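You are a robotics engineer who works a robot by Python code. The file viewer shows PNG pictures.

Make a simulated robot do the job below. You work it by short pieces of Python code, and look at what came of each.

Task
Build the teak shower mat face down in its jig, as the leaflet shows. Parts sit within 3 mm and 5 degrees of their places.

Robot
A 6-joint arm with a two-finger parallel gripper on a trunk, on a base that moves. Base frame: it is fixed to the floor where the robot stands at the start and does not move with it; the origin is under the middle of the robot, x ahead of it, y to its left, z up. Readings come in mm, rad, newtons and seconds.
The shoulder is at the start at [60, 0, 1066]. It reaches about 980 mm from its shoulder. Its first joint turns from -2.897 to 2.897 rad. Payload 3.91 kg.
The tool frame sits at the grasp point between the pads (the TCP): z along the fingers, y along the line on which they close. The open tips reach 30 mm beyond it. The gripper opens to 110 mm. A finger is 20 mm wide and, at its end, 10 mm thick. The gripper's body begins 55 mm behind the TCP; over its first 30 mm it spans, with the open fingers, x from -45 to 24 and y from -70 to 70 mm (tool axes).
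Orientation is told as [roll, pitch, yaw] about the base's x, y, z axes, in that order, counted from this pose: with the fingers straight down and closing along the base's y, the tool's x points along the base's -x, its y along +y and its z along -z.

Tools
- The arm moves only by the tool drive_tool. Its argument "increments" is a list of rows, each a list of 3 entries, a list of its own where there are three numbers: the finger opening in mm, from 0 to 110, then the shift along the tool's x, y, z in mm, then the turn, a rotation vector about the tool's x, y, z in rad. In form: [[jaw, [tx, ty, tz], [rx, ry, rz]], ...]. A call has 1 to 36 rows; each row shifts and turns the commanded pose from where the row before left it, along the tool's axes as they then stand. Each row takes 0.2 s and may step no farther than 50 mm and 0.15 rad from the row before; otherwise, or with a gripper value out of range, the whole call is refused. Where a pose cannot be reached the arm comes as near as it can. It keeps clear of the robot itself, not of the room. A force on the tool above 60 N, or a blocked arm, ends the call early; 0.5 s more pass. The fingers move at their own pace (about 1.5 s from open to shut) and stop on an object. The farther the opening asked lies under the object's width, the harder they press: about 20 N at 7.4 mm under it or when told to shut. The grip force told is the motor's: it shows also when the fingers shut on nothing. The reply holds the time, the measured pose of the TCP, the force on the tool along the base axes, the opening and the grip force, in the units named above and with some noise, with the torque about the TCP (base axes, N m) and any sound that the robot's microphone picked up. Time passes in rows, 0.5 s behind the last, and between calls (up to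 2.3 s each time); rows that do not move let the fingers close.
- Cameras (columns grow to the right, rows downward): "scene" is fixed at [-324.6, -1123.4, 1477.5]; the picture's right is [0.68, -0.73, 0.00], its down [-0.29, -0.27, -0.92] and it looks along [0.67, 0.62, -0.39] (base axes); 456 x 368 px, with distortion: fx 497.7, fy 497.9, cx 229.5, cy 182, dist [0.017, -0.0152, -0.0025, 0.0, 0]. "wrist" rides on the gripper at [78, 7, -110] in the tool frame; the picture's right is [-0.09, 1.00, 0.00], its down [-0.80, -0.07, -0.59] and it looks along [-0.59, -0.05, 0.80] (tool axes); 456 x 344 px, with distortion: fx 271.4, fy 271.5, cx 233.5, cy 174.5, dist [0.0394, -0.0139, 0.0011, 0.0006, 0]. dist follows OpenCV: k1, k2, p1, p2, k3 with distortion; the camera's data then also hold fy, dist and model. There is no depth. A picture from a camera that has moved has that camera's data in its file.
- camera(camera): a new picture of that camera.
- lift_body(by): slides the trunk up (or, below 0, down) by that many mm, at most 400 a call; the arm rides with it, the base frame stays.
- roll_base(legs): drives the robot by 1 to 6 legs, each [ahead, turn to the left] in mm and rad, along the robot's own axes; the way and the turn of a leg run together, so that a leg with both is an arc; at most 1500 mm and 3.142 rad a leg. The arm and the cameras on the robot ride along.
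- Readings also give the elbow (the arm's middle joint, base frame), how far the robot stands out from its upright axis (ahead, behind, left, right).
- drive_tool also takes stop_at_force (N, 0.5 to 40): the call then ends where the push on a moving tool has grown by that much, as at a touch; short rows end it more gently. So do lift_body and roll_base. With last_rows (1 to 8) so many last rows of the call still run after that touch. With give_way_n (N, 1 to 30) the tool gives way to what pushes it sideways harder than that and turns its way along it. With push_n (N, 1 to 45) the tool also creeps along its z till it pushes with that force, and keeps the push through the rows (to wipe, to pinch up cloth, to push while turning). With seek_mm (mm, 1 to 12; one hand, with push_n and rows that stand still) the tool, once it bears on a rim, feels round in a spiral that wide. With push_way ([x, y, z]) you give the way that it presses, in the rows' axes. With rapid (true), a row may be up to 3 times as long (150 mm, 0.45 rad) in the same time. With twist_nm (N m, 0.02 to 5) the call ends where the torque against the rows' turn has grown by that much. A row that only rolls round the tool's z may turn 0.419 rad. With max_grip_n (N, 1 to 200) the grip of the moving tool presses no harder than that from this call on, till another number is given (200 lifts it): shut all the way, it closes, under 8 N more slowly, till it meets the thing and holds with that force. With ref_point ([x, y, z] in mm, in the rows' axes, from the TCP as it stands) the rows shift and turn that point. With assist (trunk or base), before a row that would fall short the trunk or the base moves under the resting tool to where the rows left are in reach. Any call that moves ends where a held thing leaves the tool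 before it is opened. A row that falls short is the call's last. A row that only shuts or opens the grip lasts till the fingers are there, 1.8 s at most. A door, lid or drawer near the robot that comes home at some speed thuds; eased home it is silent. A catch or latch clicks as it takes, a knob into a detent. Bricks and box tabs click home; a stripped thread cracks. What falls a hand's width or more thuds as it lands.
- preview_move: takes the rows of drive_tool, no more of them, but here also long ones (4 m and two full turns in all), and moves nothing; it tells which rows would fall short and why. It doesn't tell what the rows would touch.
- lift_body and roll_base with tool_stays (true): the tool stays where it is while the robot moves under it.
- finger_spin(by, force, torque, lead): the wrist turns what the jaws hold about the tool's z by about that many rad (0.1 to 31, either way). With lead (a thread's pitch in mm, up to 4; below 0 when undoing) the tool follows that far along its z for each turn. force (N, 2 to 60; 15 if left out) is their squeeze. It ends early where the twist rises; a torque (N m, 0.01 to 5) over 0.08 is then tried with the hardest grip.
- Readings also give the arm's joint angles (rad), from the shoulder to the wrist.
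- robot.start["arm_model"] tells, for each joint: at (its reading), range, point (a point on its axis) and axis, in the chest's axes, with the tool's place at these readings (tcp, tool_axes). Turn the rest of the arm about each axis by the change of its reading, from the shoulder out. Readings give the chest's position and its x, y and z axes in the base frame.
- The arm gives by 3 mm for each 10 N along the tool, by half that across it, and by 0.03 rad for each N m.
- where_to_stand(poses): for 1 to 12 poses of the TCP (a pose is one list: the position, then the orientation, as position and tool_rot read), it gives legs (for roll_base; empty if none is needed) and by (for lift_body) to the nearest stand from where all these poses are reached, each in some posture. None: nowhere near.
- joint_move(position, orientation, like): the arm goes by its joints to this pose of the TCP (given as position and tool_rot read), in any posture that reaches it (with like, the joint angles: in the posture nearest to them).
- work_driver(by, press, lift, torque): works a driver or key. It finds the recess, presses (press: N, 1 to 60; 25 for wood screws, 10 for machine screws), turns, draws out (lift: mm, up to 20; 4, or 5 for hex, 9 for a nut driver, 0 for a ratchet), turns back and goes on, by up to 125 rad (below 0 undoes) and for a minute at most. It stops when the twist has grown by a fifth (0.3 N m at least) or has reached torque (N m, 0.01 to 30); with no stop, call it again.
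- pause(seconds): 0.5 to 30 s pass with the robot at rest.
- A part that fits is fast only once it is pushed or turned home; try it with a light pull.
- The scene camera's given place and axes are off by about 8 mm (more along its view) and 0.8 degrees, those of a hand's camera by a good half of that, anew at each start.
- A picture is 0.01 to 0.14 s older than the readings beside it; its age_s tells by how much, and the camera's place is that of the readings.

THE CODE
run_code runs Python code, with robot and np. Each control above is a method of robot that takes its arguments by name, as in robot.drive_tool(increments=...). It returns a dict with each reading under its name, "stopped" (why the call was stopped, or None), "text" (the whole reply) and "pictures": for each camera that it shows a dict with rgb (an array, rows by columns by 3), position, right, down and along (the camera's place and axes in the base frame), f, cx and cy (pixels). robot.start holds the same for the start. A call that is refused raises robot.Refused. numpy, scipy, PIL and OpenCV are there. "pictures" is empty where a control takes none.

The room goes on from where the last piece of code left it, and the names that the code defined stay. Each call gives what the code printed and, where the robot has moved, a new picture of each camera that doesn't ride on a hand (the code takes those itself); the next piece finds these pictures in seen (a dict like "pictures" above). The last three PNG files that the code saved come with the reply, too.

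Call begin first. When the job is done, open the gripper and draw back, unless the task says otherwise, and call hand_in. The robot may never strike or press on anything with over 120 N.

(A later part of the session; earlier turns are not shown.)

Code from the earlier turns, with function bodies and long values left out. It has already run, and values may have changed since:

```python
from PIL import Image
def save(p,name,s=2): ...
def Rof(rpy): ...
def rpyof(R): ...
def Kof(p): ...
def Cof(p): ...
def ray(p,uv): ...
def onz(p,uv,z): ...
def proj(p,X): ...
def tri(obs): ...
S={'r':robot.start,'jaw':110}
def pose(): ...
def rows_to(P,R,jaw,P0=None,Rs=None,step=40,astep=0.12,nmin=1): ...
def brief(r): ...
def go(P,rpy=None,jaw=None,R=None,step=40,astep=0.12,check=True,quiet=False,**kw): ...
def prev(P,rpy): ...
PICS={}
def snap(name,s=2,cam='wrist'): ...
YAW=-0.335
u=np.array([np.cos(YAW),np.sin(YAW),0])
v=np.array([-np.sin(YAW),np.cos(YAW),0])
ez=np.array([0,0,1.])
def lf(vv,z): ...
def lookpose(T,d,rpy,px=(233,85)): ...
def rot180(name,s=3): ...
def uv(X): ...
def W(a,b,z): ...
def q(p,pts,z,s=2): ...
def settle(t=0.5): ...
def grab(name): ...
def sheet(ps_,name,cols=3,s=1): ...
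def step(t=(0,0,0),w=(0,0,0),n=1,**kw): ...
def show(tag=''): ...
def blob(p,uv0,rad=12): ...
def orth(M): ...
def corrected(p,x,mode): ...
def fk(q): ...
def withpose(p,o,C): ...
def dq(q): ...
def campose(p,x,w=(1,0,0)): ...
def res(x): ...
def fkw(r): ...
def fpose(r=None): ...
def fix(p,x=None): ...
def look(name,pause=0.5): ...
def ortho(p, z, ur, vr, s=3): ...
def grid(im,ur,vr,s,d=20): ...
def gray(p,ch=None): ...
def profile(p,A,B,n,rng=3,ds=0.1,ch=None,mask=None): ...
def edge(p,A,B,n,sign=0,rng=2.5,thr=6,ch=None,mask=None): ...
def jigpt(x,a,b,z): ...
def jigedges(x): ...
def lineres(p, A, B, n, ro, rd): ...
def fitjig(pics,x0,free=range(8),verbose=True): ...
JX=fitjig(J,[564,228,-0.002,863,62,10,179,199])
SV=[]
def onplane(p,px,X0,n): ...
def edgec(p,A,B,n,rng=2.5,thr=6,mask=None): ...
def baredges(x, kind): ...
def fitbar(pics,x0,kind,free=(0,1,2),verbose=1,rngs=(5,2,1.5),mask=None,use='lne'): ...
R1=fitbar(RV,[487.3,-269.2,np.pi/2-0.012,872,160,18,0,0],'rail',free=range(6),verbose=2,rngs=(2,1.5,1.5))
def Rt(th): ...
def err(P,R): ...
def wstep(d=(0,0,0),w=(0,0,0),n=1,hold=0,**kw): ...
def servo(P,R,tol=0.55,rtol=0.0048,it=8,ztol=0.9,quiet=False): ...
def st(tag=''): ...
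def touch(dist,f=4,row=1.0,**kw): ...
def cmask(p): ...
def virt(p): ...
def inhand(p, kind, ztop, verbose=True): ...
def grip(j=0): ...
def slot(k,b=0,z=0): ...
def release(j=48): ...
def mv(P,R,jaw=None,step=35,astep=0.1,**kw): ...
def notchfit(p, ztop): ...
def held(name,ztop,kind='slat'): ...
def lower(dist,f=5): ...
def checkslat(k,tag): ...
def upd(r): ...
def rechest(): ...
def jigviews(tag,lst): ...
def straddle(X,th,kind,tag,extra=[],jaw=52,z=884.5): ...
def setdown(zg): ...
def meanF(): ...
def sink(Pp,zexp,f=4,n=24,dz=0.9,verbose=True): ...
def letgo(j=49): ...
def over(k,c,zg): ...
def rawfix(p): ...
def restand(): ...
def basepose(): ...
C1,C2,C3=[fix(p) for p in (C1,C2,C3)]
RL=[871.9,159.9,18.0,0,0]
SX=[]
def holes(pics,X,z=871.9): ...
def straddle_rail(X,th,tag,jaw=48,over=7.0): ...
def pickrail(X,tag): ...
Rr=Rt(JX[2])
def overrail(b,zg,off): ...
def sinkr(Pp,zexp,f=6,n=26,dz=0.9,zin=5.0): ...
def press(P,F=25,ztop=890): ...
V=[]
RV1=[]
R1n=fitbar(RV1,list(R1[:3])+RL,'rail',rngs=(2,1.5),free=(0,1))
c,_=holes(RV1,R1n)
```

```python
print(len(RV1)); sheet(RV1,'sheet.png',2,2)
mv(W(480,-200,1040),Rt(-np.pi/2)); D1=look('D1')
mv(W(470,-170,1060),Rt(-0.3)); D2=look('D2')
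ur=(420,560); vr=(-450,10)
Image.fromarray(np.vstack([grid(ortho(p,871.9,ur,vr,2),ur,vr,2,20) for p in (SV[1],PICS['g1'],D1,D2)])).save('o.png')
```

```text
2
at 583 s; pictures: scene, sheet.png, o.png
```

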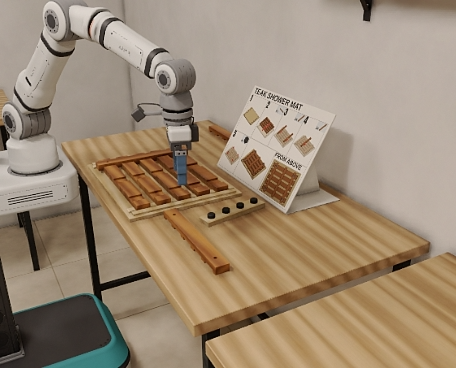

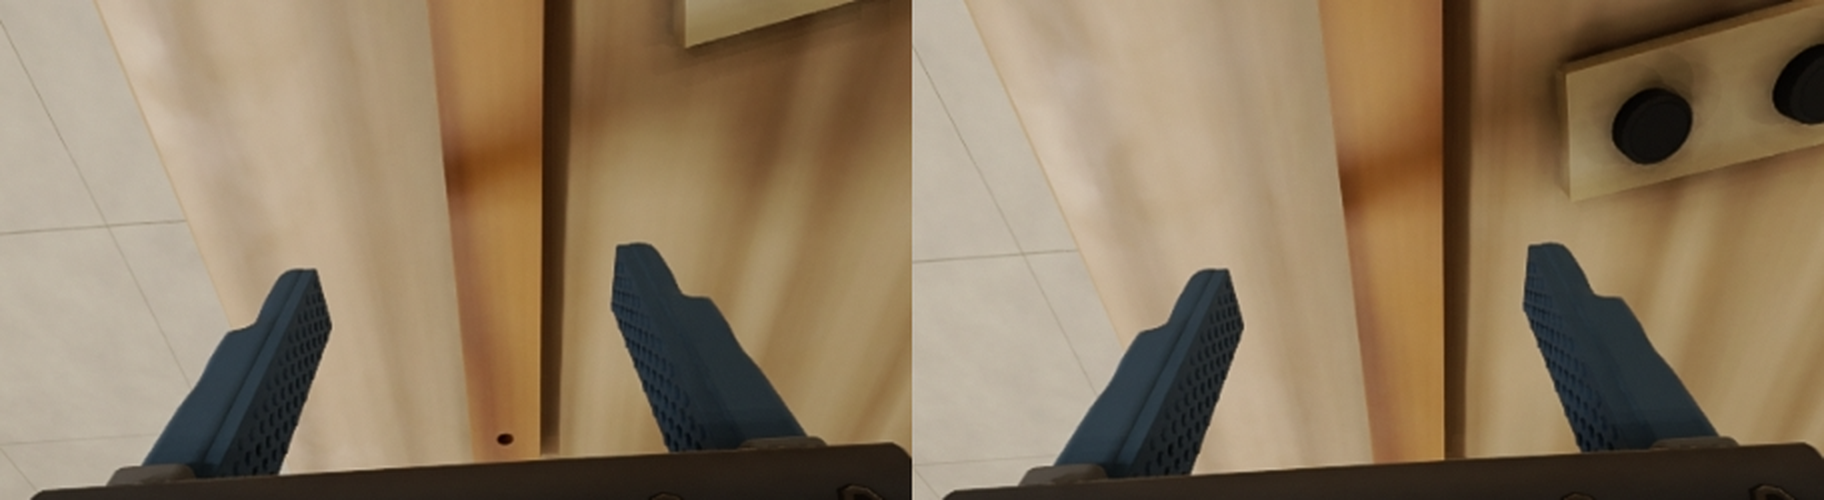

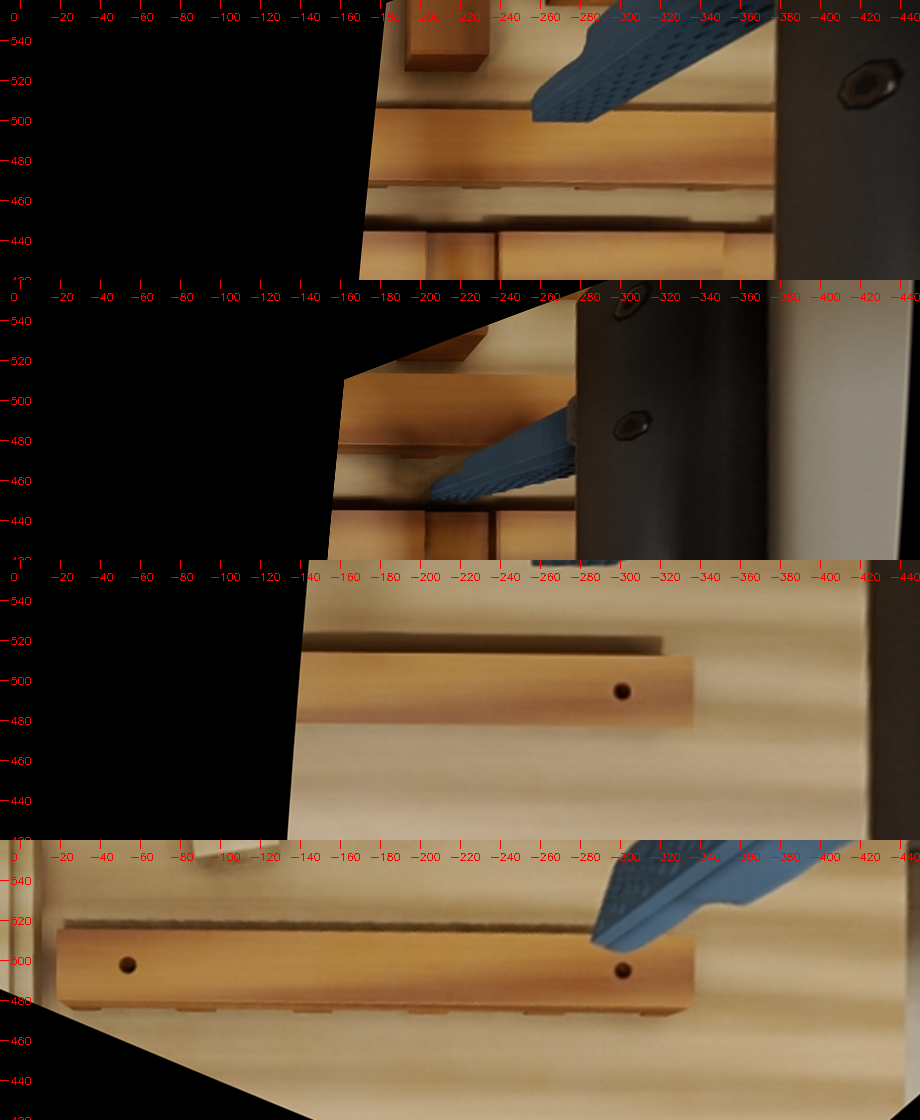

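```python
R1n=np.array([496.3,-177.5,1.5595]+RL)
mv(W(496,-100,990),Rt(-np.pi/2))
for i,(b,px) in enumerate(((124,(233,70)),(-124,(233,160)))):
    rpy=[0,0,YAW-np.pi/2]; P=lookpose(jigpt(R1n,b,0,872),215,rpy,px); print(uv(P)); assert P[2]>935
    mv(P,Rof(rpy)); RV1.append(look('r1x%d'%i))
R1n=fitbar(RV1+[D1,D2],R1n,'rail',rngs=(3,2,1.5)); c,_=holes(RV1+[D1,D2],R1n)
R1n[1]=(R1n[1]+2*c[1])/3; print(R1n)
straddle_rail(R1n,-np.pi,'gr1',over=6.5)
```

```text
[496.209 -74.644 969.275]
[ 498.748 -261.61   941.477]
rail [ 495.96 -177.31    1.56  871.9   159.9    18.      0.      0.  ] th 1.5598 n 77 rms 0.36
-1 [[493.8, -301.4], [494.2, -301.2], [494.3, -300.9], [494.6, -301.3]]
1 [[497.2, -52.8], [497.5, -53.7]]
centre by holes [ 495.724 -177.221]
[ 495.958 -177.252    1.56   871.9    159.9     18.       0.       0.   ]
servo it 1 err uvz [ 0.25  0.47 -0.09] rot mrad [-3.9 -0.5 -3.2]
 uvz [ 494.5 -177.2  897.4] rpy [-0.     0.005 -1.579] F [-1.4 -0.6 -0.6] T [-0.04  0.04 -0.01] w 47.8 g 0.1 []
servo it 7 err uvz [-0.89  0.47  0.41] rot mrad [ 2.5 -5.1 -3.5]
 uvz [ 496.9 -177.7  895. ] rpy [-0.005 -0.003 -1.578] F [-0.1  0.7  0.1] T [ 0.01  0.   -0.03] w 47.8 g 0.1 []
gr1 lateral [-0.6  -0.5  -0.3  -0.25 -0.2 ] width [35.4 35.6 35.6 35.5 35.6] notch None c None
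at 598 s; pictures: scene, x.png
```

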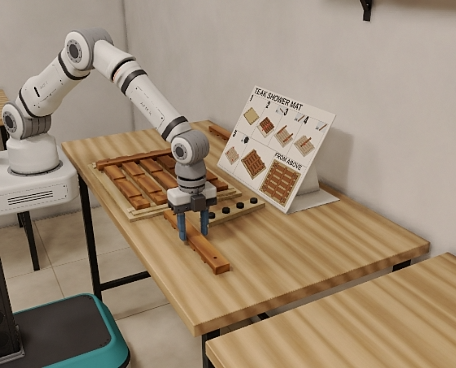

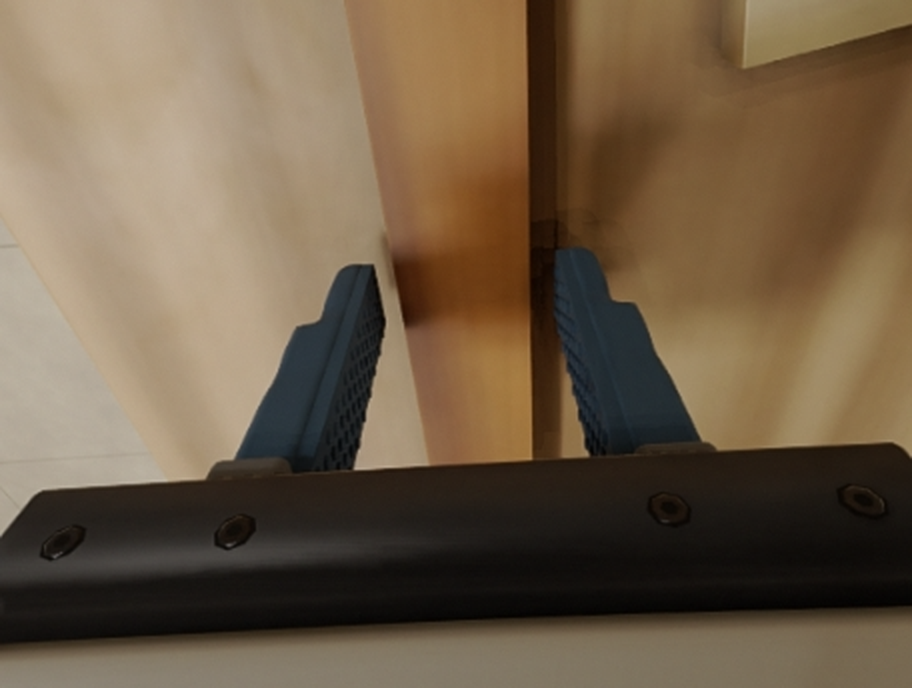

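```python
zg,off=pickrail(R1n,'gr1b')
mv(W(520,-60,965),Rt(-np.pi/2),step=25); mv(W(564,78,965),Rr,step=20,astep=0.08)
def slatcheck(p,b):
    m=cmask(p); out=[]
    for k in(-1,0,1):
        for sa in(-1,1):
            for bb in (b-48,b+48):
                if abs(bb)>170: bb=np.sign(bb)*188; h=6
                else: h=10
                e=edgec(p,jigpt(SX[k+2],bb-h,sa*19.92,882.1),jigpt(SX[k+2],bb+h,sa*19.92,882.1),u,rng=3,mask=m,thr=10)
                if e: out.append(round(float(e[0]),1))
    ev=[]
    for k in(-1,0):
        for bb in (-199.5,199.5,-168.5,-131.5,-18.5,18.5,131.5,168.5):
            if abs(bb-b)<25: continue
            e=edgec(p,jigpt(SX[k+2],bb,-12,882.1),jigpt(SX[k+2],bb,12,882.1),v,rng=3,mask=m,thr=10)
            if e: ev.append((bb,round(float(e[0]),1)))
    print('slat du',out,'dv',ev)
def overrail(b,zg,off):
    Pp=jigpt(JX,0.45,b,0)-Rr[:,0]*off[0]; zs=zg+17.6
    mv(Pp+ez*(zs+24),Rr,step=12); held('hr',871.9-zg,'rail'); slatcheck(PICS['hr'],b); servo(Pp+ez*(zs+20),Rr,tol=0.7,ztol=1.5,it=8); st()
    r=wstep((0,0,-8),n=8,stop_at_force=4); st(); assert not r['stopped']
    servo(Pp+ez*(zs+12),Rr,tol=0.5,ztol=1.5,it=10); st(); print('target',uv(Pp),'seat z',zs); save(look('hr2'),'x.png',2); return Pp,zs
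Pp,zs=overrail(-150.1,zg,off)
```

```text
shut uvz [ 496.9 -178.   894.9] rpy [-0.004 -0.004 -1.578] F [-0.7  0.3  0.9] T [-0.15 -0.01 -0.05] w 35.5 g 19.7 ['mean force: [0.0, -0.2, 0.67]']
rail top centre in tool frame [ 0.792 -0.86  23.031]
lifted uvz [ 496.3 -177.6  906.5] rpy [-0.005 -0.004 -1.578] F [ 0.9  0.4 -1.2] T [-0.01 -0.    0.  ] w 35.5 g 19.8 ['mean force: [0.2, -0.2, -1.7]']
gr1b lateral [0.1  0.35 0.35 0.4 ] width [35.4 35.5 35.5 35.6] notch None c None
hr lateral [0.3  0.3  0.15 0.4 ] width [35.6 35.8 36.1 35.8] notch None c None
slat du [-0.3, -0.1, 0.1, 0.0] dv [(-199.5, 0.4)]
servo it 1 err uvz [ 0.03  0.31 -1.22] rot mrad [ 2.2 -2.1  3.8]
 uvz [564.5  77.8 933.8] rpy [-0.002  0.002 -0.006] F [-0.4  0.1 -1.4] T [-0.01 -0.03  0.  ] w 35.5 g 19.7 []
 uvz [564.7  78.4 924.7] rpy [-0.003  0.003 -0.005] F [-1.  -0.6 -1.2] T [-0.02  0.03  0.01] w 35.5 g 19.8 []
servo it 0 err uvz [-0.1  -0.29 -0.17] rot mrad [ 2.8 -2.8  2.7]
 uvz [564.7  78.4 924.7] rpy [-0.003  0.003 -0.005] F [-1.  -0.6 -1.2] T [-0.02  0.03  0.01] w 35.5 g 19.8 []
target [564.566  78.16    0.   ] seat z 912.5300353106073
at 614 s; pictures: scene, x.png
```

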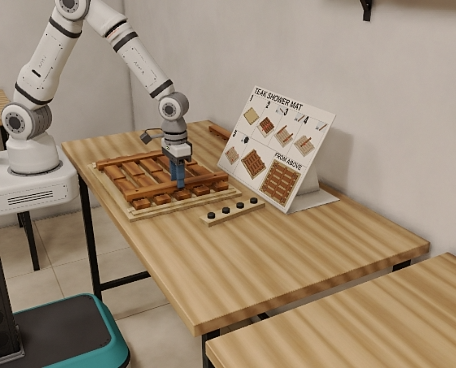

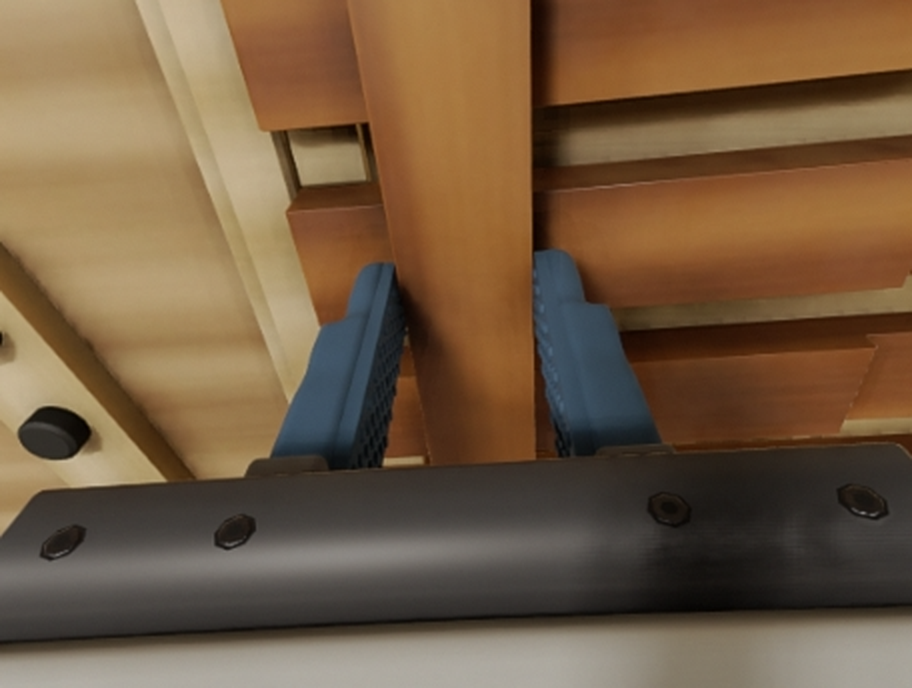

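```python
d=sinkr(Pp,zs)
```

```text
0 uvz [564.8  78.8 923. ] rpy [-0.001  0.003 -0.005] F [-0.5  0.2 -1. ] T [0.   0.02 0.  ] w 35.5 g 19.7 ['mean force: [-0.56, 0.24, -1.25]']
1 uvz [565.   78.3 921.9] rpy [-0.002  0.002 -0.005] F [-0.2 -0.3 -1. ] T [-0.   -0.02  0.  ] w 35.5 g 19.7 ['mean force: [-0.24, 0.34, -0.89]']
2 uvz [564.9  78.8 920.3] rpy [-0.001  0.003 -0.005] F [-0.5  0.6 -1.3] T [0.01 0.01 0.  ] w 35.5 g 19.6 ['mean force: [-0.24, 0.14, -1.15]']
3 uvz [565.1  78.7 920.9] rpy [-0.002  0.002 -0.005] F [-0.2  0.3 -2.2] T [0.01 0.   0.  ] w 35.5 g 19.8 ['mean force: [-0.55, 0.28, -1.46]']
4 uvz [564.2  78.3 919.3] rpy [-0.002  0.002 -0.005] F [ 0.  -0.1 -1.7] T [ 0.02 -0.03  0.08] w 35.5 g 20.0 ['mean force: [0.14, 0.08, -0.94]']
5 uvz [564.1  78.2 919.3] rpy [-0.002  0.002 -0.004] F [ 0.2 -0.3 -1.9] T [ 0.03 -0.01  0.05] w 35.5 g 19.7 ['mean force: [-0.05, 0.76, -1.19]']
6 uvz [564.   78.1 918.9] rpy [-0.001  0.001 -0.   ] F [ 0.7  1.  -0.8] T [ 0.04 -0.04  0.12] w 35.5 g 19.8 ['mean force: [0.88, 0.59, -0.79]']
7 uvz [563.8  77.9 917.6] rpy [ 0.     0.    -0.001] F [1.7 2.2 0.3] T [ 0.1  -0.04  0.14] w 35.5 g 20.0 ['mean force: [1.69, 1.91, 0.34]']
8 uvz [564.4  78.1 916.6] rpy [-0.002  0.002 -0.002] F [ 0.2  0.9 -1.1] T [ 0.01 -0.03  0.06] w 35.5 g 20.0 ['mean force: [0.38, 0.55, -1.1]']
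9 uvz [564.3  78.2 915.8] rpy [-0.002  0.002 -0.004] F [-0.4  0.3 -1.2] T [-0.    0.01  0.07] w 35.5 g 19.7 ['mean force: [0.0, -0.1, -1.13]']
10 uvz [564.8  78.1 914.4] rpy [-0.002  0.002 -0.004] F [ 1.2  0.9 -1.5] T [ 0.02 -0.02  0.05] w 35.5 g 19.1 ['mean force: [-0.19, 0.76, -1.17]']
11 uvz [565.  78. 914.] rpy [-0.     0.003 -0.004] F [-2.   1.2 -0.1] T [-0.   -0.02  0.04] w 35.5 g 19.9 ['mean force: [-2.0, 1.92, 0.27]']
12 uvz [564.9  77.7 913.2] rpy [-0.002  0.002 -0.002] F [-2.2  1.4  0.7] T [ 0.01 -0.04  0.07] w 35.5 g 20.1 ['mean force: [-2.11, 2.25, 1.1]']
13 uvz [564.9  77.7 913.2] rpy [-0.002  0.002 -0.002] F [-3.7  1.7  2.9] T [ 0.04 -0.03  0.05] w 35.5 g 19.9 ['mean force: [-2.57, 2.55, 2.92]']
14 uvz [564.8  77.9 912.6] rpy [-0.001  0.003 -0.004] F [-2.8  2.2  5. ] T [ 0.01 -0.02  0.09] w 35.5 g 19.5 ['mean force: [-2.88, 2.61, 5.0]']
15 uvz [564.9  77.7 913.2] rpy [-0.002  0.002 -0.004] F [-1.   0.8  6.9] T [0.07 0.01 0.03] w 35.5 g 19.6 ['mean force: [-0.63, 0.96, 7.31]']
expected 912.5 got 913.2
at 628 s; pictures: scene
```

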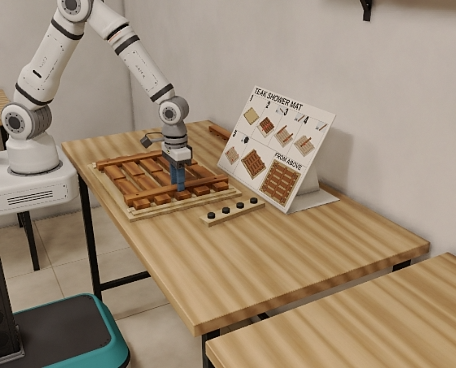

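```python
wstep((0,0,1.5),hold=2); release(46); st('open'); wstep((0,0,25),n=5,stop_at_force=5)
S['jaw']=4; wstep(hold=6)
for a in (0,-105,105): press(jigpt(JX,a,-150,0),35)
mv(W(640,200,990),Rr,jaw=110); mv(W(780,480,1030),Rt(0)); E1=look('E1')
mv(W(830,480,1040),Rt(0)); E2=look('E2')
mv(W(800,690,1080),Rt(0.7)); E3=look('E3')
sheet([E1,E2],'sheet.png',2,2); save(E3,'x.png',2)
```

```text
open uvz [564.7  78.  912.8] rpy [-0.002  0.002 -0.004] F [-0.6 -0.4 -0.4] T [-0.04  0.04 -0.02] w 45.5 g 0.3 ['mean force: [-0.19, -0.21, -0.27]']
press uvz [563.5  79.  918.2] rpy [-0.     0.002 -0.003] F [-2.9  2.4 34.7] T [0.21 0.16 0.  ] w 3.0 g 0.6 ['mean force: [-2.34, 3.7, 29.23]']
  touch top z 889.7, pressed top z 888.2
press uvz [458.4  76.7 919. ] rpy [ 0.002 -0.003 -0.003] F [-0.5  3.5 34. ] T [ 0.1   0.2  -0.02] w 2.9 g 0.1 ['mean force: [0.49, 2.7, 29.06]']
  touch top z 890.0, pressed top z 889.0
press uvz [668.2  78.  918.5] rpy [-0.001  0.002 -0.003] F [-4.3  2.9 35.5] T [0.2  0.12 0.02] w 3.2 g 0.2 ['mean force: [-2.86, 3.66, 28.34]']
  touch top z 890.2, pressed top z 888.5
at 664 s; pictures: scene, sheet.png, x.png
```

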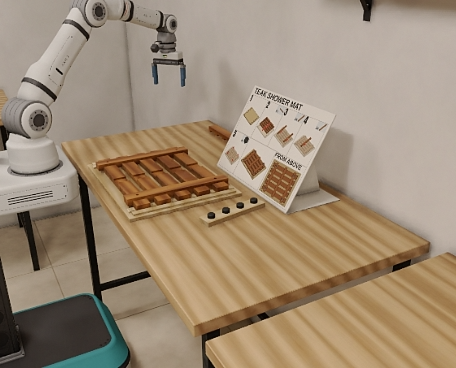

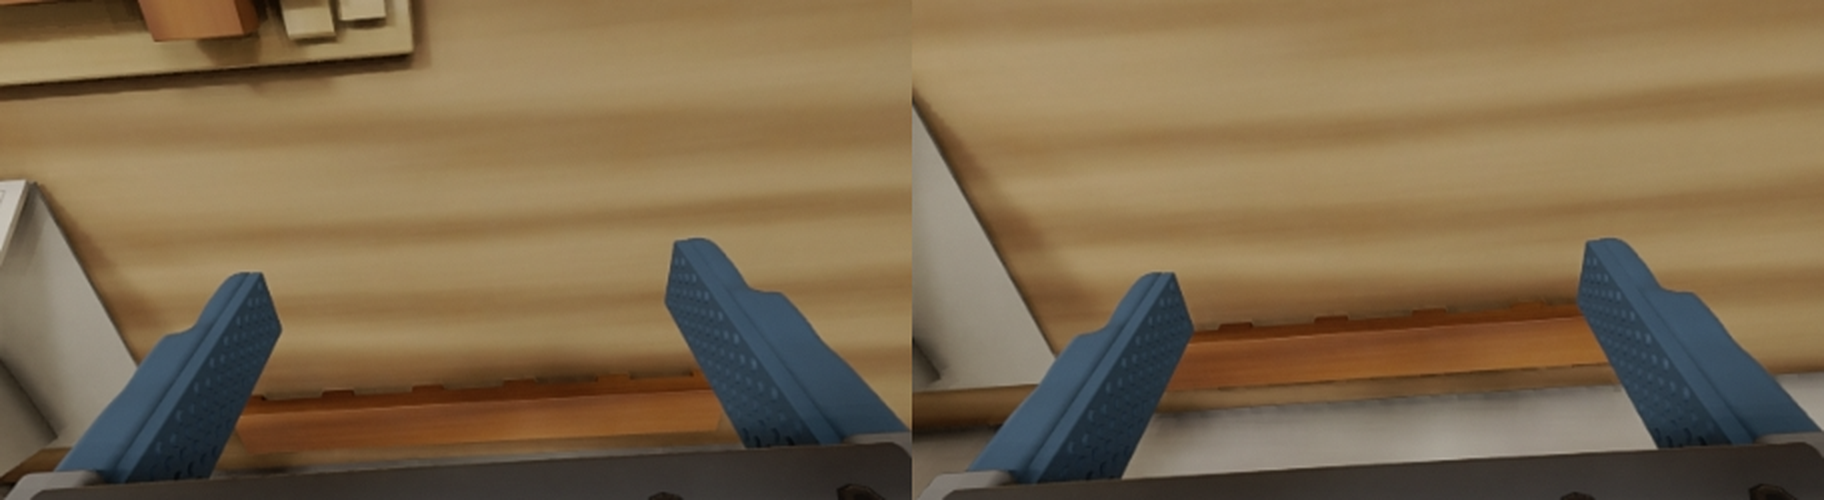

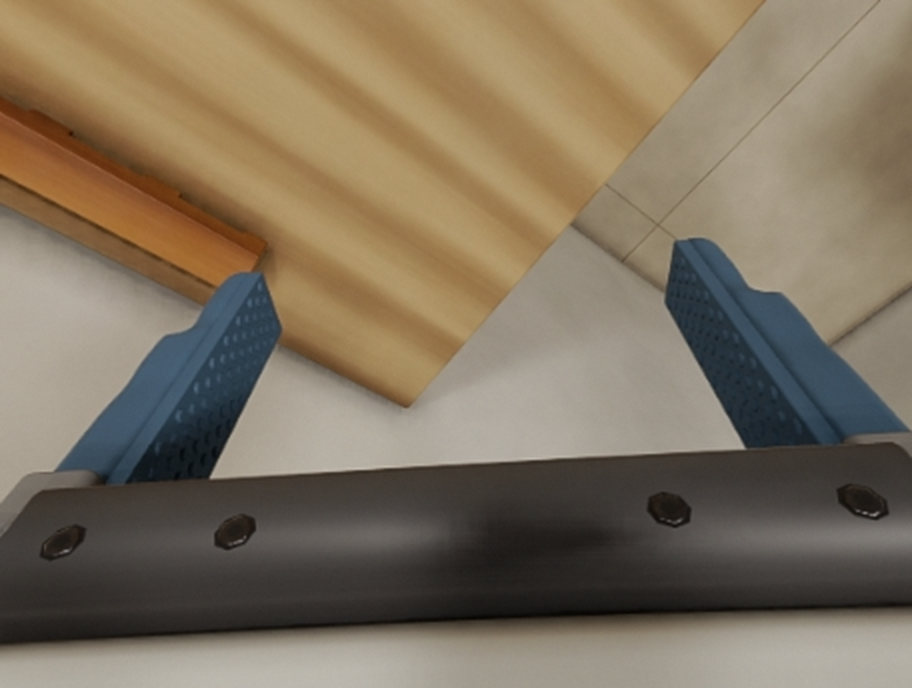

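```python
for px in ((572,226),(625,262),(660,287)): print(uv(onz(E3,(px[0]/2,px[1]/2),0)))
print('corner',uv(onz(E3,(408/2,407/2),850)))
mv(W(850,660,1010),Rt(-0.5),jaw=60); mv(W(915,600,985),Rt(-np.pi/2)); E4=look('E4')
mv(W(915,400,975),Rt(-np.pi/2)); E5=look('E5'); sheet([E4,E5],'sheet.png',2,2)
ur=(900,1020); vr=(270,670)
Image.fromarray(np.vstack([grid(ortho(p,871.9,ur,vr,2.5),ur,vr,2.5,20) for p in (E4,E5,C3)])).save('o.png')
```

```text
[1024.063 1140.145    0.   ]
[1019.611 1305.838    0.   ]
[1019.068 1425.574    0.   ]
corner [1013.583  782.139  850.   ]
at 673 s; pictures: scene, sheet.png, o.png
```

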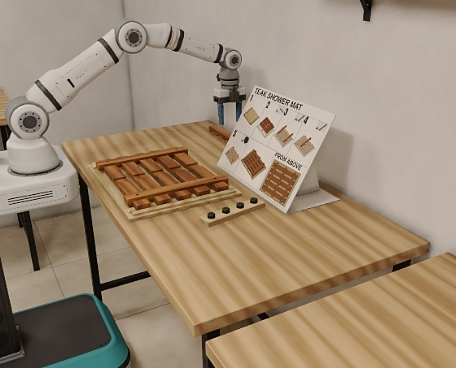

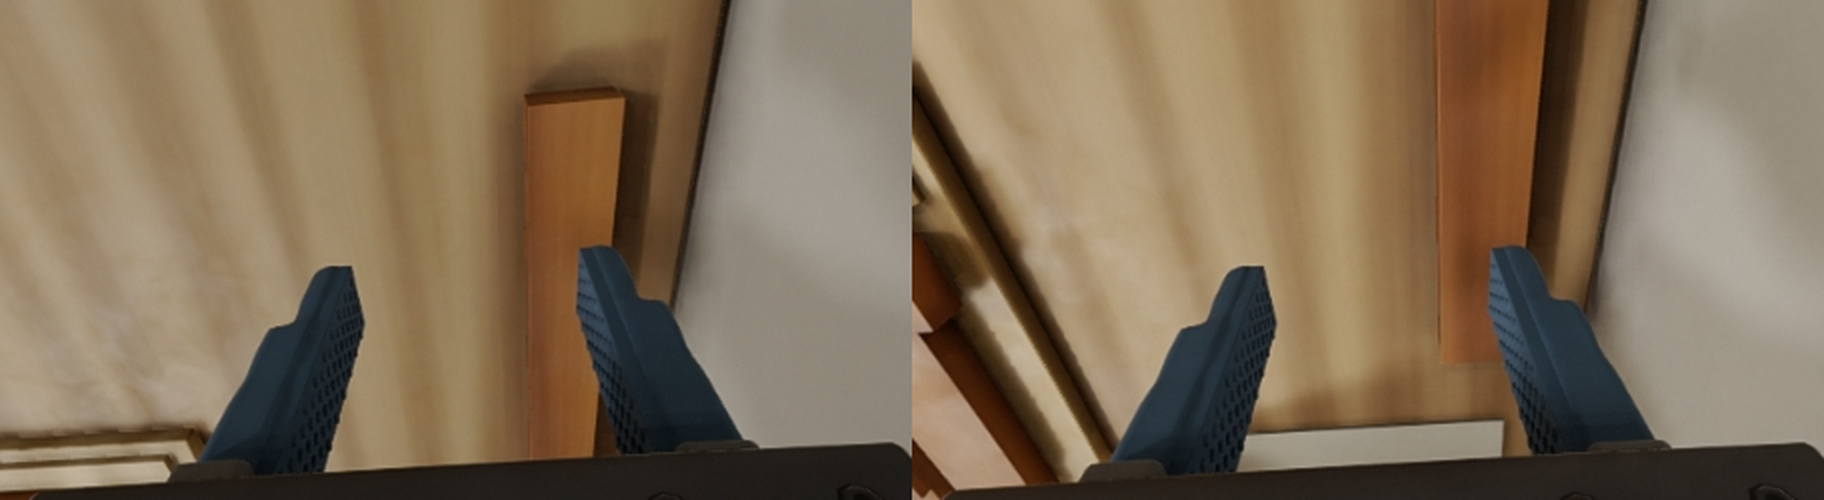

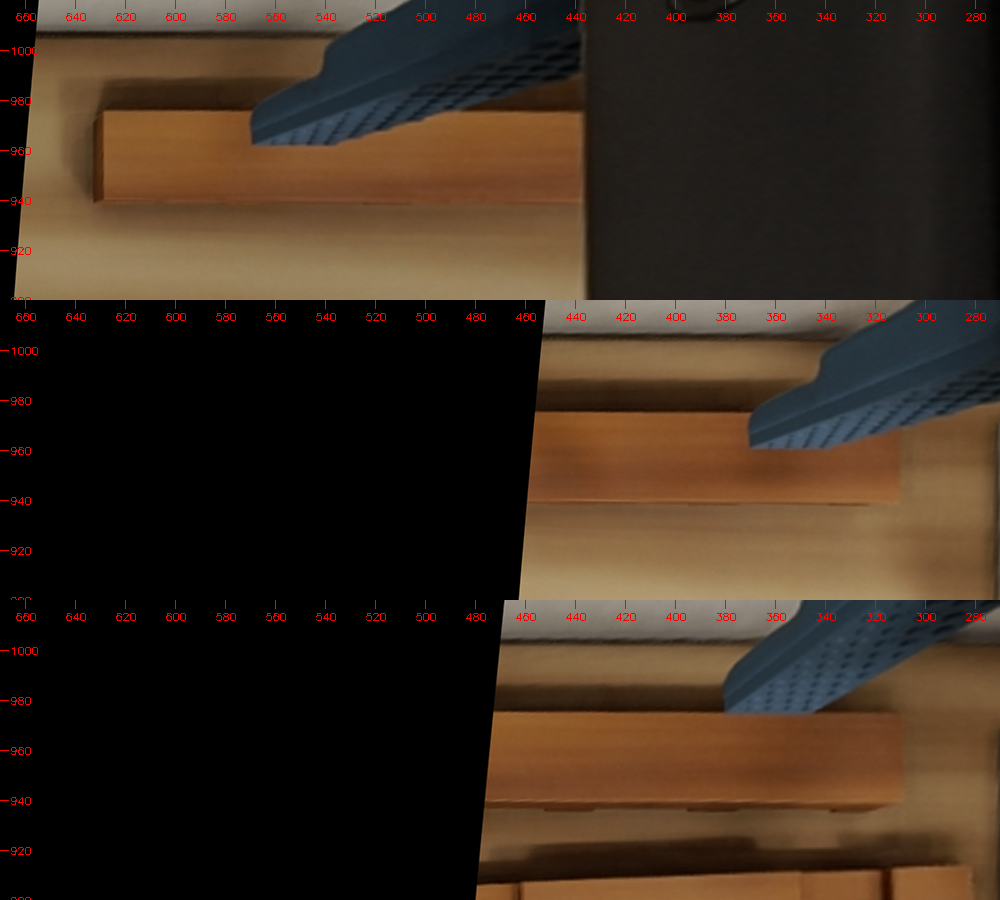

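```python
Rg=Rt(-np.pi/2)
mv(W(915,469,960),Rg,jaw=110); mv(W(927,469,915),Rg,step=12); servo(W(927,469,915),Rg,tol=1,ztol=2,it=4); save(look('dr0'),'dr0.png',2)
r=wstep((0,0,-24),n=12,stop_at_force=5); st(); assert not r['stopped']
r=wstep(-u*52,n=20,stop_at_force=8); st('dragged')
wstep(u*6,n=2); wstep((0,0,60),n=4); st()
R3=np.array([912,469.3,np.pi/2]+RL)
F=[]
for i,(b,px,d) in enumerate(((160,(233,70),200),(160,(233,120),200),(-160,(233,175),225))):
    P=lookpose(jigpt(R3,b,0,872),d,[0,0,YAW-np.pi/2],px); P[2]=max(P[2],942); print(uv(P)); assert uv(P)[1]>345
    mv(P,Rg,jaw=100); F.append(look('f%d'%i))
sheet(F,'sheet.png',3,1)
R3=fitbar(F,R3,'rail',rngs=(6,3,2,1.5),verbose=2)
```

```text
servo it 2 err uvz [-0.18 -0.85  0.18] rot mrad [ 3.2 -1.7 -1.6]
 uvz [928.  470.5 890.5] rpy [-0.002 -0.003 -1.57 ] F [-0.2  0.5  0.6] T [ 0.02 -0.03 -0.02] w 109.8 g 0.1 []
dragged uvz [875.5 471.4 891.4] rpy [-0.    -0.003 -1.569] F [ 0.3  0.2 -0.4] T [ 0.01 -0.01 -0.03] w 109.8 g 0.9 []
 uvz [880.4 471.8 950.4] rpy [-0.003 -0.003 -1.569] F [0.3 0.6 0.4] T [ 0.01  0.   -0.05] w 109.6 g 0.2 []
[910.124 604.196 954.814]
[912.897 635.813 943.098]
[917.235 364.803 942.701]
rail [912.72 470.09   1.57 871.9  159.9   18.     0.     0.  ] th 1.5722 n 23 rms 0.46
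0 l+31/-18:-0.6 l+31/+18:-0.2 l+62/-18:-0.7 l+62/+18:-0.3 l+93/-18:-0.7 l+93/+18:-0.2 l+124/-18:-0.7 l+124/+18:-0.1 e+160/-13:-0.2
1 l+62/-18:-0.1 l+62/+18:-0.8 l+93/-18:-0.1 l+93/+18:-0.7 l+124/-18:-0.1 l+124/+18:-0.6 e+160/-13:-0.1
2 l-155/-18:-0.5 l-155/+18:-0.4 l-124/-18:-0.3 l-124/+18:-0.5 l-93/-18:-0.3 l-93/+18:-0.4 e-160/-13:-0.5
at 691 s; pictures: scene, dr0.png, sheet.png
```

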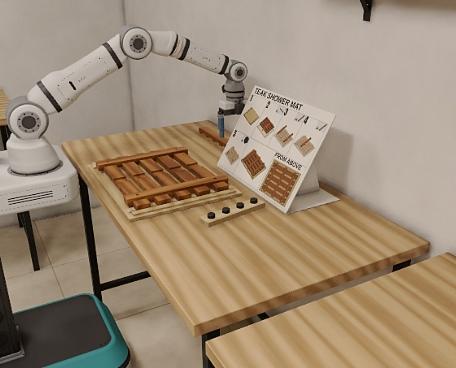

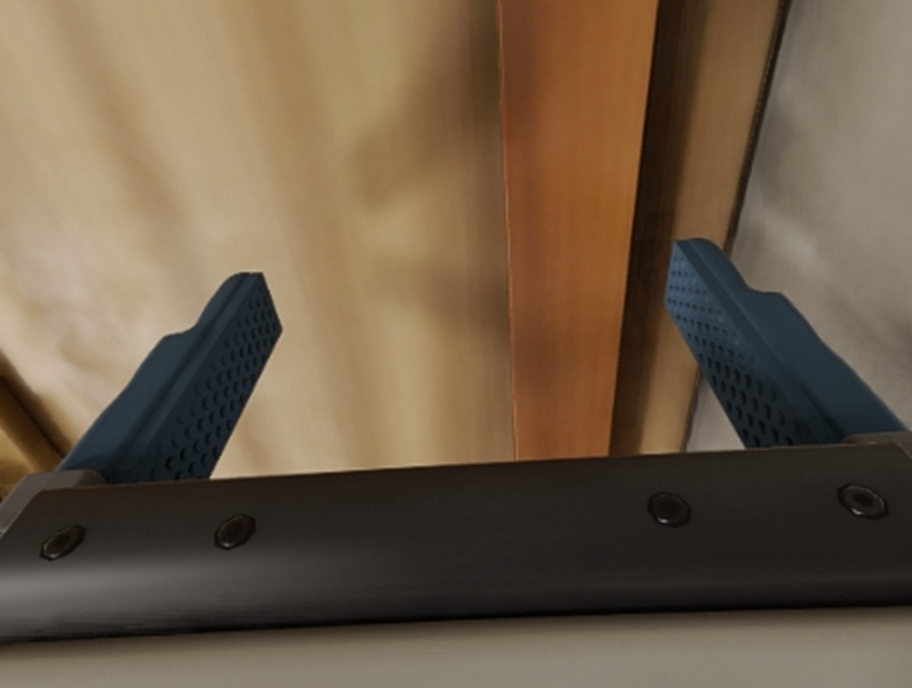

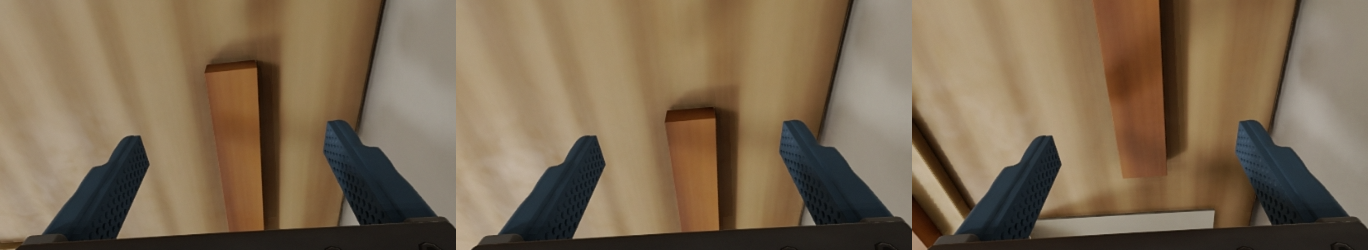

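```python
x=fitbar([C1,C2,C3,E1,E2,E4,E5],[957.7,469.3,np.pi/2]+RL,'rail',free=(0,1,2,3,5),rngs=(2,1.5))
mv(W(880,470,990),Rg); mv(W(870,470,1010),Rt(0),jaw=110); F.append(look('f3')); save(F[-1],'f3.png',2)
R3=fitbar(F,R3,'rail',rngs=(2,1.5),verbose=2)
mv(W(880,470,990),Rg,jaw=48)
straddle_rail(R3,-np.pi,'gr3',over=6.5)
```

```text
rail [957.59 468.83   1.57 871.6  159.9   18.03   0.     0.  ] th 1.5666 n 74 rms 0.33
rail [912.21 469.92   1.57 871.9  159.9   18.     0.     0.  ] th 1.5713 n 39 rms 0.54
0 l+31/-18:-0.2 l+31/+18:-0.6 l+62/-18:-0.3 l+62/+18:-0.7 l+93/-18:-0.3 l+93/+18:-0.5 l+124/-18:-0.4 l+124/+18:-0.5 e+160/-13:-0.1
1 l+62/-18:0.3 l+62/+18:-1.2 l+93/-18:0.2 l+93/+18:-1.1 l+124/-18:0.2 l+124/+18:-0.9 e+160/-13:0.1
2 l-155/-18:0.1 l-155/+18:-1.0 l-124/-18:0.2 l-124/+18:-1.1 l-93/-18:0.3 l-93/+18:-0.9 e-160/-13:-0.6
3 l-155/+18:0.1 l-124/+18:0.2 l-93/-18:-0.2 l-93/+18:0.2 l-62/-18:-0.3 l-62/+18:0.3 l-31/-18:-0.3 l-31/+18:0.4 l+0/-18:-0.4 l+0/+18:0.3 l+31/-18:-0.4 l+31/+18:0.4 l+62/+18:0.4 l+93/+18:0.5 l+124/+18:0.4 e+160/-13:-0.9
servo it 3 err uvz [-0.63 -0.97  0.45] rot mrad [-1.  -2.1 -5.9]
 uvz [913.3 470.1 896.1] rpy [-0.002  0.002 -1.565] F [0.5 0.4 0. ] T [-0.04  0.04  0.01] w 48.1 g 0.0 []
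servo it 2 err uvz [0.53 0.29 0.34] rot mrad [-2.5 -4.   3.6]
 uvz [911.7 469.6 895.1] rpy [-0.004  0.003 -1.574] F [-0.2  0.2  0. ] T [0.04 0.04 0.  ] w 48.1 g 0.0 []
gr3 lateral [1.15 1.1  0.85 0.85 0.8 ] width [35.1 35.  35.1 34.9 35. ] notch None c None
at 707 s; pictures: scene, f3.png, x.png
```

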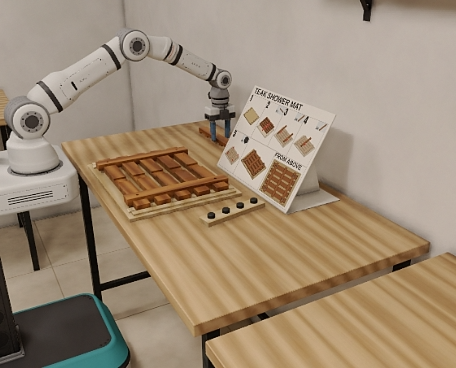

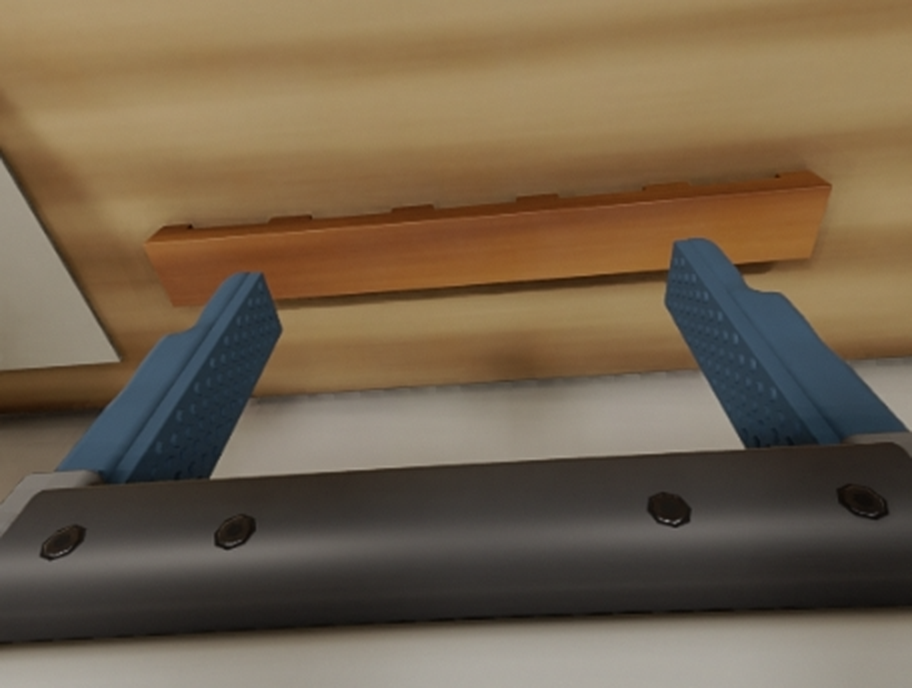

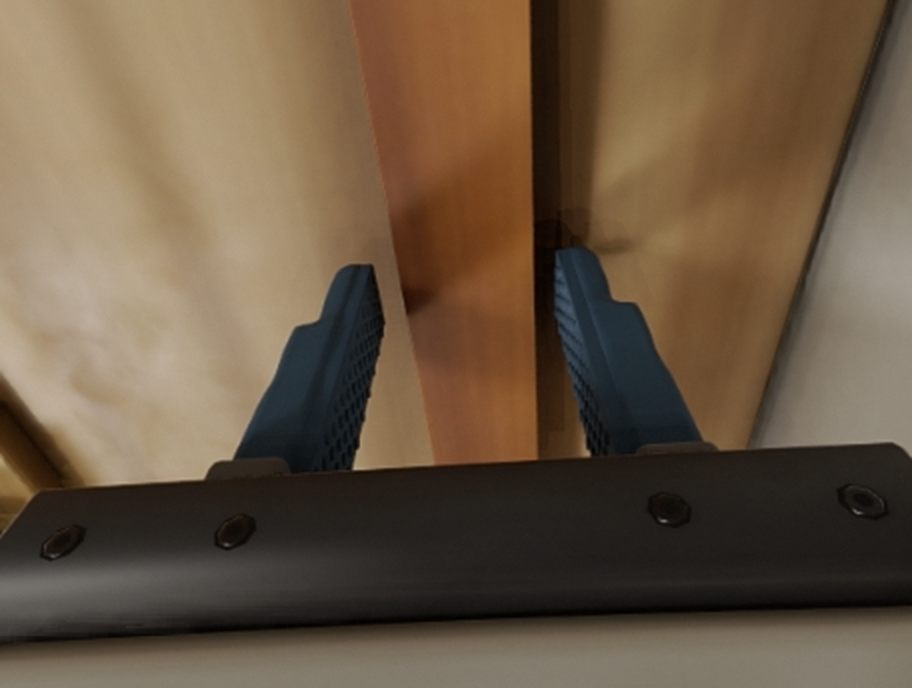

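```python
zg,off=pickrail(R3,'gr3b')
mv(W(620,470,970),Rt(-np.pi/2),step=25); mv(W(564,228,970),Rr,step=20,astep=0.08)
Pp,zs=overrail(-0.1,zg,off)
d=sinkr(Pp,zs)
```

```text
shut uvz [911.7 469.8 895. ] rpy [-0.004  0.001 -1.573] F [ 0.4 -0.2 -0.3] T [-0.01 -0.    0.03] w 35.4 g 19.7 ['mean force: [0.03, -0.08, 0.25]']
rail top centre in tool frame [ 0.074  0.634 23.071]
lifted uvz [911.3 470.5 907.9] rpy [-0.005  0.001 -1.573] F [-0.4 -0.  -1. ] T [ 0.01 -0.04  0.02] w 35.4 g 20.5 ['mean force: [0.2, -0.06, -1.46]']
gr3b lateral [0.55 0.4  0.35 0.35] width [35.3 35.  35.1 35.1] notch None c None
hr lateral [0.2  0.15 0.05 0.15] width [36.4 35.7 35.7 35.7] notch None c None
slat du [-0.3, -0.2, 0.3, 0.1] dv [(-131.5, 0.9)]
servo it 2 err uvz [-0.5  -0.22  0.61] rot mrad [ 3.4  2.6 -0.8]
 uvz [564.7 228.4 932. ] rpy [-0.003 -0.003 -0.002] F [-0.1 -0.  -2.7] T [0.01 0.03 0.  ] w 35.4 g 20.5 []
 uvz [563.8 229.  925. ] rpy [-0.004 -0.004 -0.003] F [ 0.8 -0.1 -0.6] T [ 0.02 -0.03 -0.01] w 35.4 g 20.0 []
servo it 2 err uvz [ 0.39 -0.19  0.44] rot mrad [-0.3 -0.4 -0.7]
 uvz [563.8 228.3 924.1] rpy [ 0.     0.    -0.002] F [ 2.1 -0.5 -1.8] T [-0.02 -0.06 -0.08] w 35.4 g 20.0 []
target [564.215 228.161   0.   ] seat z 912.572890013574
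0 uvz [564.1 227.9 923.6] rpy [ 0.001  0.004 -0.002] F [ 0.1 -0.4 -1.4] T [-0.03 -0.    0.01] w 35.4 g 19.7 ['mean force: [0.2, -0.45, -1.27]']
1 uvz [564.4 228.5 922.8] rpy [ 0.001  0.004 -0.002] F [-0.4  0.6 -1.4] T [-0.    0.01  0.05] w 35.4 g 19.7 ['mean force: [-0.22, -0.23, -1.43]']
2 uvz [564.5 228.7 921.3] rpy [ 0.002  0.005 -0.002] F [-0.4 -0.3 -1.8] T [ 0.01 -0.01  0.02] w 35.4 g 20.3 ['mean force: [-0.68, 0.06, -1.19]']
3 uvz [564.6 228.7 921.3] rpy [ 0.002  0.005 -0.002] F [-1.  -0.1 -1.8] T [-0.    0.04  0.01] w 35.4 g 20.0 ['mean force: [-0.7, 0.12, -1.04]']
4 uvz [564.2 227.2 919.7] rpy [ 0.002  0.005 -0.002] F [ 0.7  0.4 -1.9] T [-0.02  0.03  0.  ] w 35.4 g 19.8 ['mean force: [0.05, 0.7, -1.26]']
5 uvz [564.2 227.2 919.7] rpy [ 0.002  0.005 -0.002] F [-0.1 -0.7 -0.8] T [ 0.02 -0.    0.  ] w 35.4 g 20.3 ['mean force: [-0.11, 0.3, -1.08]']
6 uvz [564.7 228.7 920.1] rpy [ 0.001  0.002 -0.003] F [-0.2 -0.2 -1.4] T [-0.03 -0.01 -0.04] w 35.4 g 20.0 ['mean force: [-0.22, -0.1, -1.44]']
7 uvz [563.9 227.9 918.8] rpy [ 0.001  0.002 -0.003] F [-0.4  0.1 -0.9] T [ 0.01 -0.05 -0.04] w 35.4 g 19.7 ['mean force: [0.0, -0.58, -0.58]']
8 uvz [564.1 227.3 918.2] rpy [ 0.002  0.004 -0.003] F [-0.3 -0.  -1.2] T [0.03 0.01 0.  ] w 35.4 g 20.2 ['mean force: [0.21, -0.32, -1.25]']
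9 uvz [563.8 228.6 917.4] rpy [ 0.001  0.002 -0.004] F [ 2.2 -0.6 -1.5] T [-0.02 -0.05 -0.11] w 35.4 g 19.5 ['mean force: [1.63, -0.94, -1.07]']
10 uvz [564.1 228.3 916. ] rpy [ 0.002  0.005 -0.002] F [ 0.2 -0.5 -1.2] T [-0.01 -0.06 -0.02] w 35.4 g 20.2 ['mean force: [0.06, -0.36, -1.28]']
11 uvz [564.5 228.  915.5] rpy [-0.     0.004 -0.003] F [-0.3 -2.2 -1.3] T [-0.05 -0.04 -0.05] w 35.4 g 20.0 ['mean force: [-1.0, -1.54, -0.73]']
12 uvz [563.6 228.3 915.5] rpy [-0.     0.002 -0.003] F [ 0.6 -1.1 -1. ] T [-0.07 -0.02 -0.06] w 35.4 g 19.8 ['mean force: [-0.59, -1.42, -1.1]']
13 uvz [564.8 228.6 914. ] rpy [-0.002  0.003 -0.002] F [-0.1 -3.3  0.5] T [-0.08  0.06 -0.04] w 35.4 g 20.5 ['mean force: [-1.03, -2.53, -0.33]']
14 uvz [564.8 227.9 913.4] rpy [ 0.     0.002 -0.003] F [-0.8 -0.6 -0.5] T [-0.02  0.03 -0.04] w 35.4 g 20.2 ['mean force: [-0.4, -0.07, -0.61]']
15 uvz [564.9 228.1 913.4] rpy [-0.002  0.003 -0.002] F [-0.1  0.9  2.8] T [-0.05 -0.01 -0.04] w 35.4 g 20.0 ['mean force: [-0.71, 0.59, 2.69]']
16 uvz [565.  228.2 913.4] rpy [-0.001  0.003 -0.003] F [-0.5  0.7  3.1] T [-0.08  0.01 -0.03] w 35.4 g 19.6 ['mean force: [-1.17, 0.6, 2.73]']
17 uvz [564.7 228.1 912.9] rpy [-0.002  0.004 -0.004] F [-1.   0.5  5.4] T [-0.13  0.05 -0.04] w 35.4 g 20.0 ['mean force: [-0.57, 0.61, 5.38]']
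18 uvz [565.2 228.  913.3] rpy [-0.002  0.001 -0.004] F [ 1.2  0.1 11.2] T [-0.07  0.02 -0.03] w 35.4 g 19.4 ['mean force: [0.54, -0.55, 11.04]']
expected 912.6 got 913.3
at 744 s; pictures: scene, x.png
```

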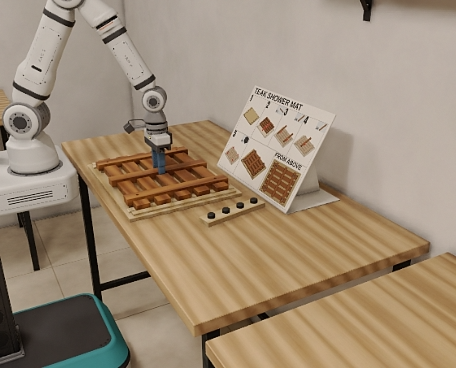

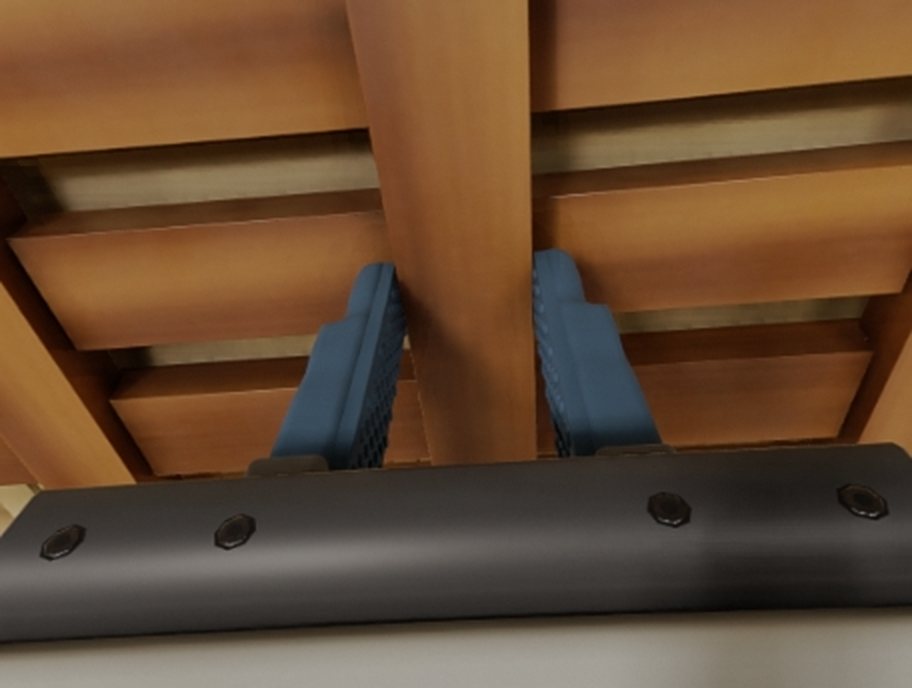

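```python
wstep((0,0,2.5),hold=2); release(46); st('open'); wstep((0,0,25),n=5,stop_at_force=5)
S['jaw']=4; wstep(hold=6)
for a in (0,105): press(jigpt(JX,a,0,0),35)
mv(W(600,350,1000),Rr,jaw=60); mv(W(580,400,1080),Rr)
S['acc']=False
r=upd(robot.roll_base(legs=[[-120,0],[0,-np.pi/2],[200,0],[0,np.pi/2]])); print(r['stopped'],basepose())
restand(); st()
```

```text
open uvz [564.7 228.1 913.4] rpy [ 0.002  0.004 -0.003] F [ 0.3 -0.4 -0.9] T [-0.   -0.02  0.02] w 45.8 g 0.1 ['mean force: [0.25, -0.29, -0.04]']
press uvz [564.3 226.3 919.2] rpy [-0.003 -0.003 -0.002] F [-1.2  1.2 34.4] T [0.16 0.27 0.02] w 3.2 g 0.7 ['mean force: [-1.09, 1.75, 29.53]']
  touch top z 889.9, pressed top z 889.2
press uvz [669.7 227.5 918.4] rpy [-0.002 -0.    -0.002] F [-0.2 -0.4 35.1] T [0.01 0.11 0.03] w 3.1 g 0.0 ['mean force: [-0.42, -0.07, 28.9]']
  touch top z 889.9, pressed top z 888.4
None (array([ 28.963, 203.325]), np.float64(-0.11250194407880515))
heading -0.44737 0.0 1 chest [  94.146  183.001 1065.742] [0. 0. 0.] reported [  94.4  182.4 1065.1] rot diff mrad [ 0.165 -0.794  0.383] 1
 uvz [ 445.9  150.6 1079.7] rpy [ 0.002  0.004 -0.106] F [ 0.  -0.6 -0.3] T [ 0.01 -0.02  0.  ] w 60.0 g 0.0 ['mean force: [0.19, -0.15, -0.19]']
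at 779 s; pictures: scene
```

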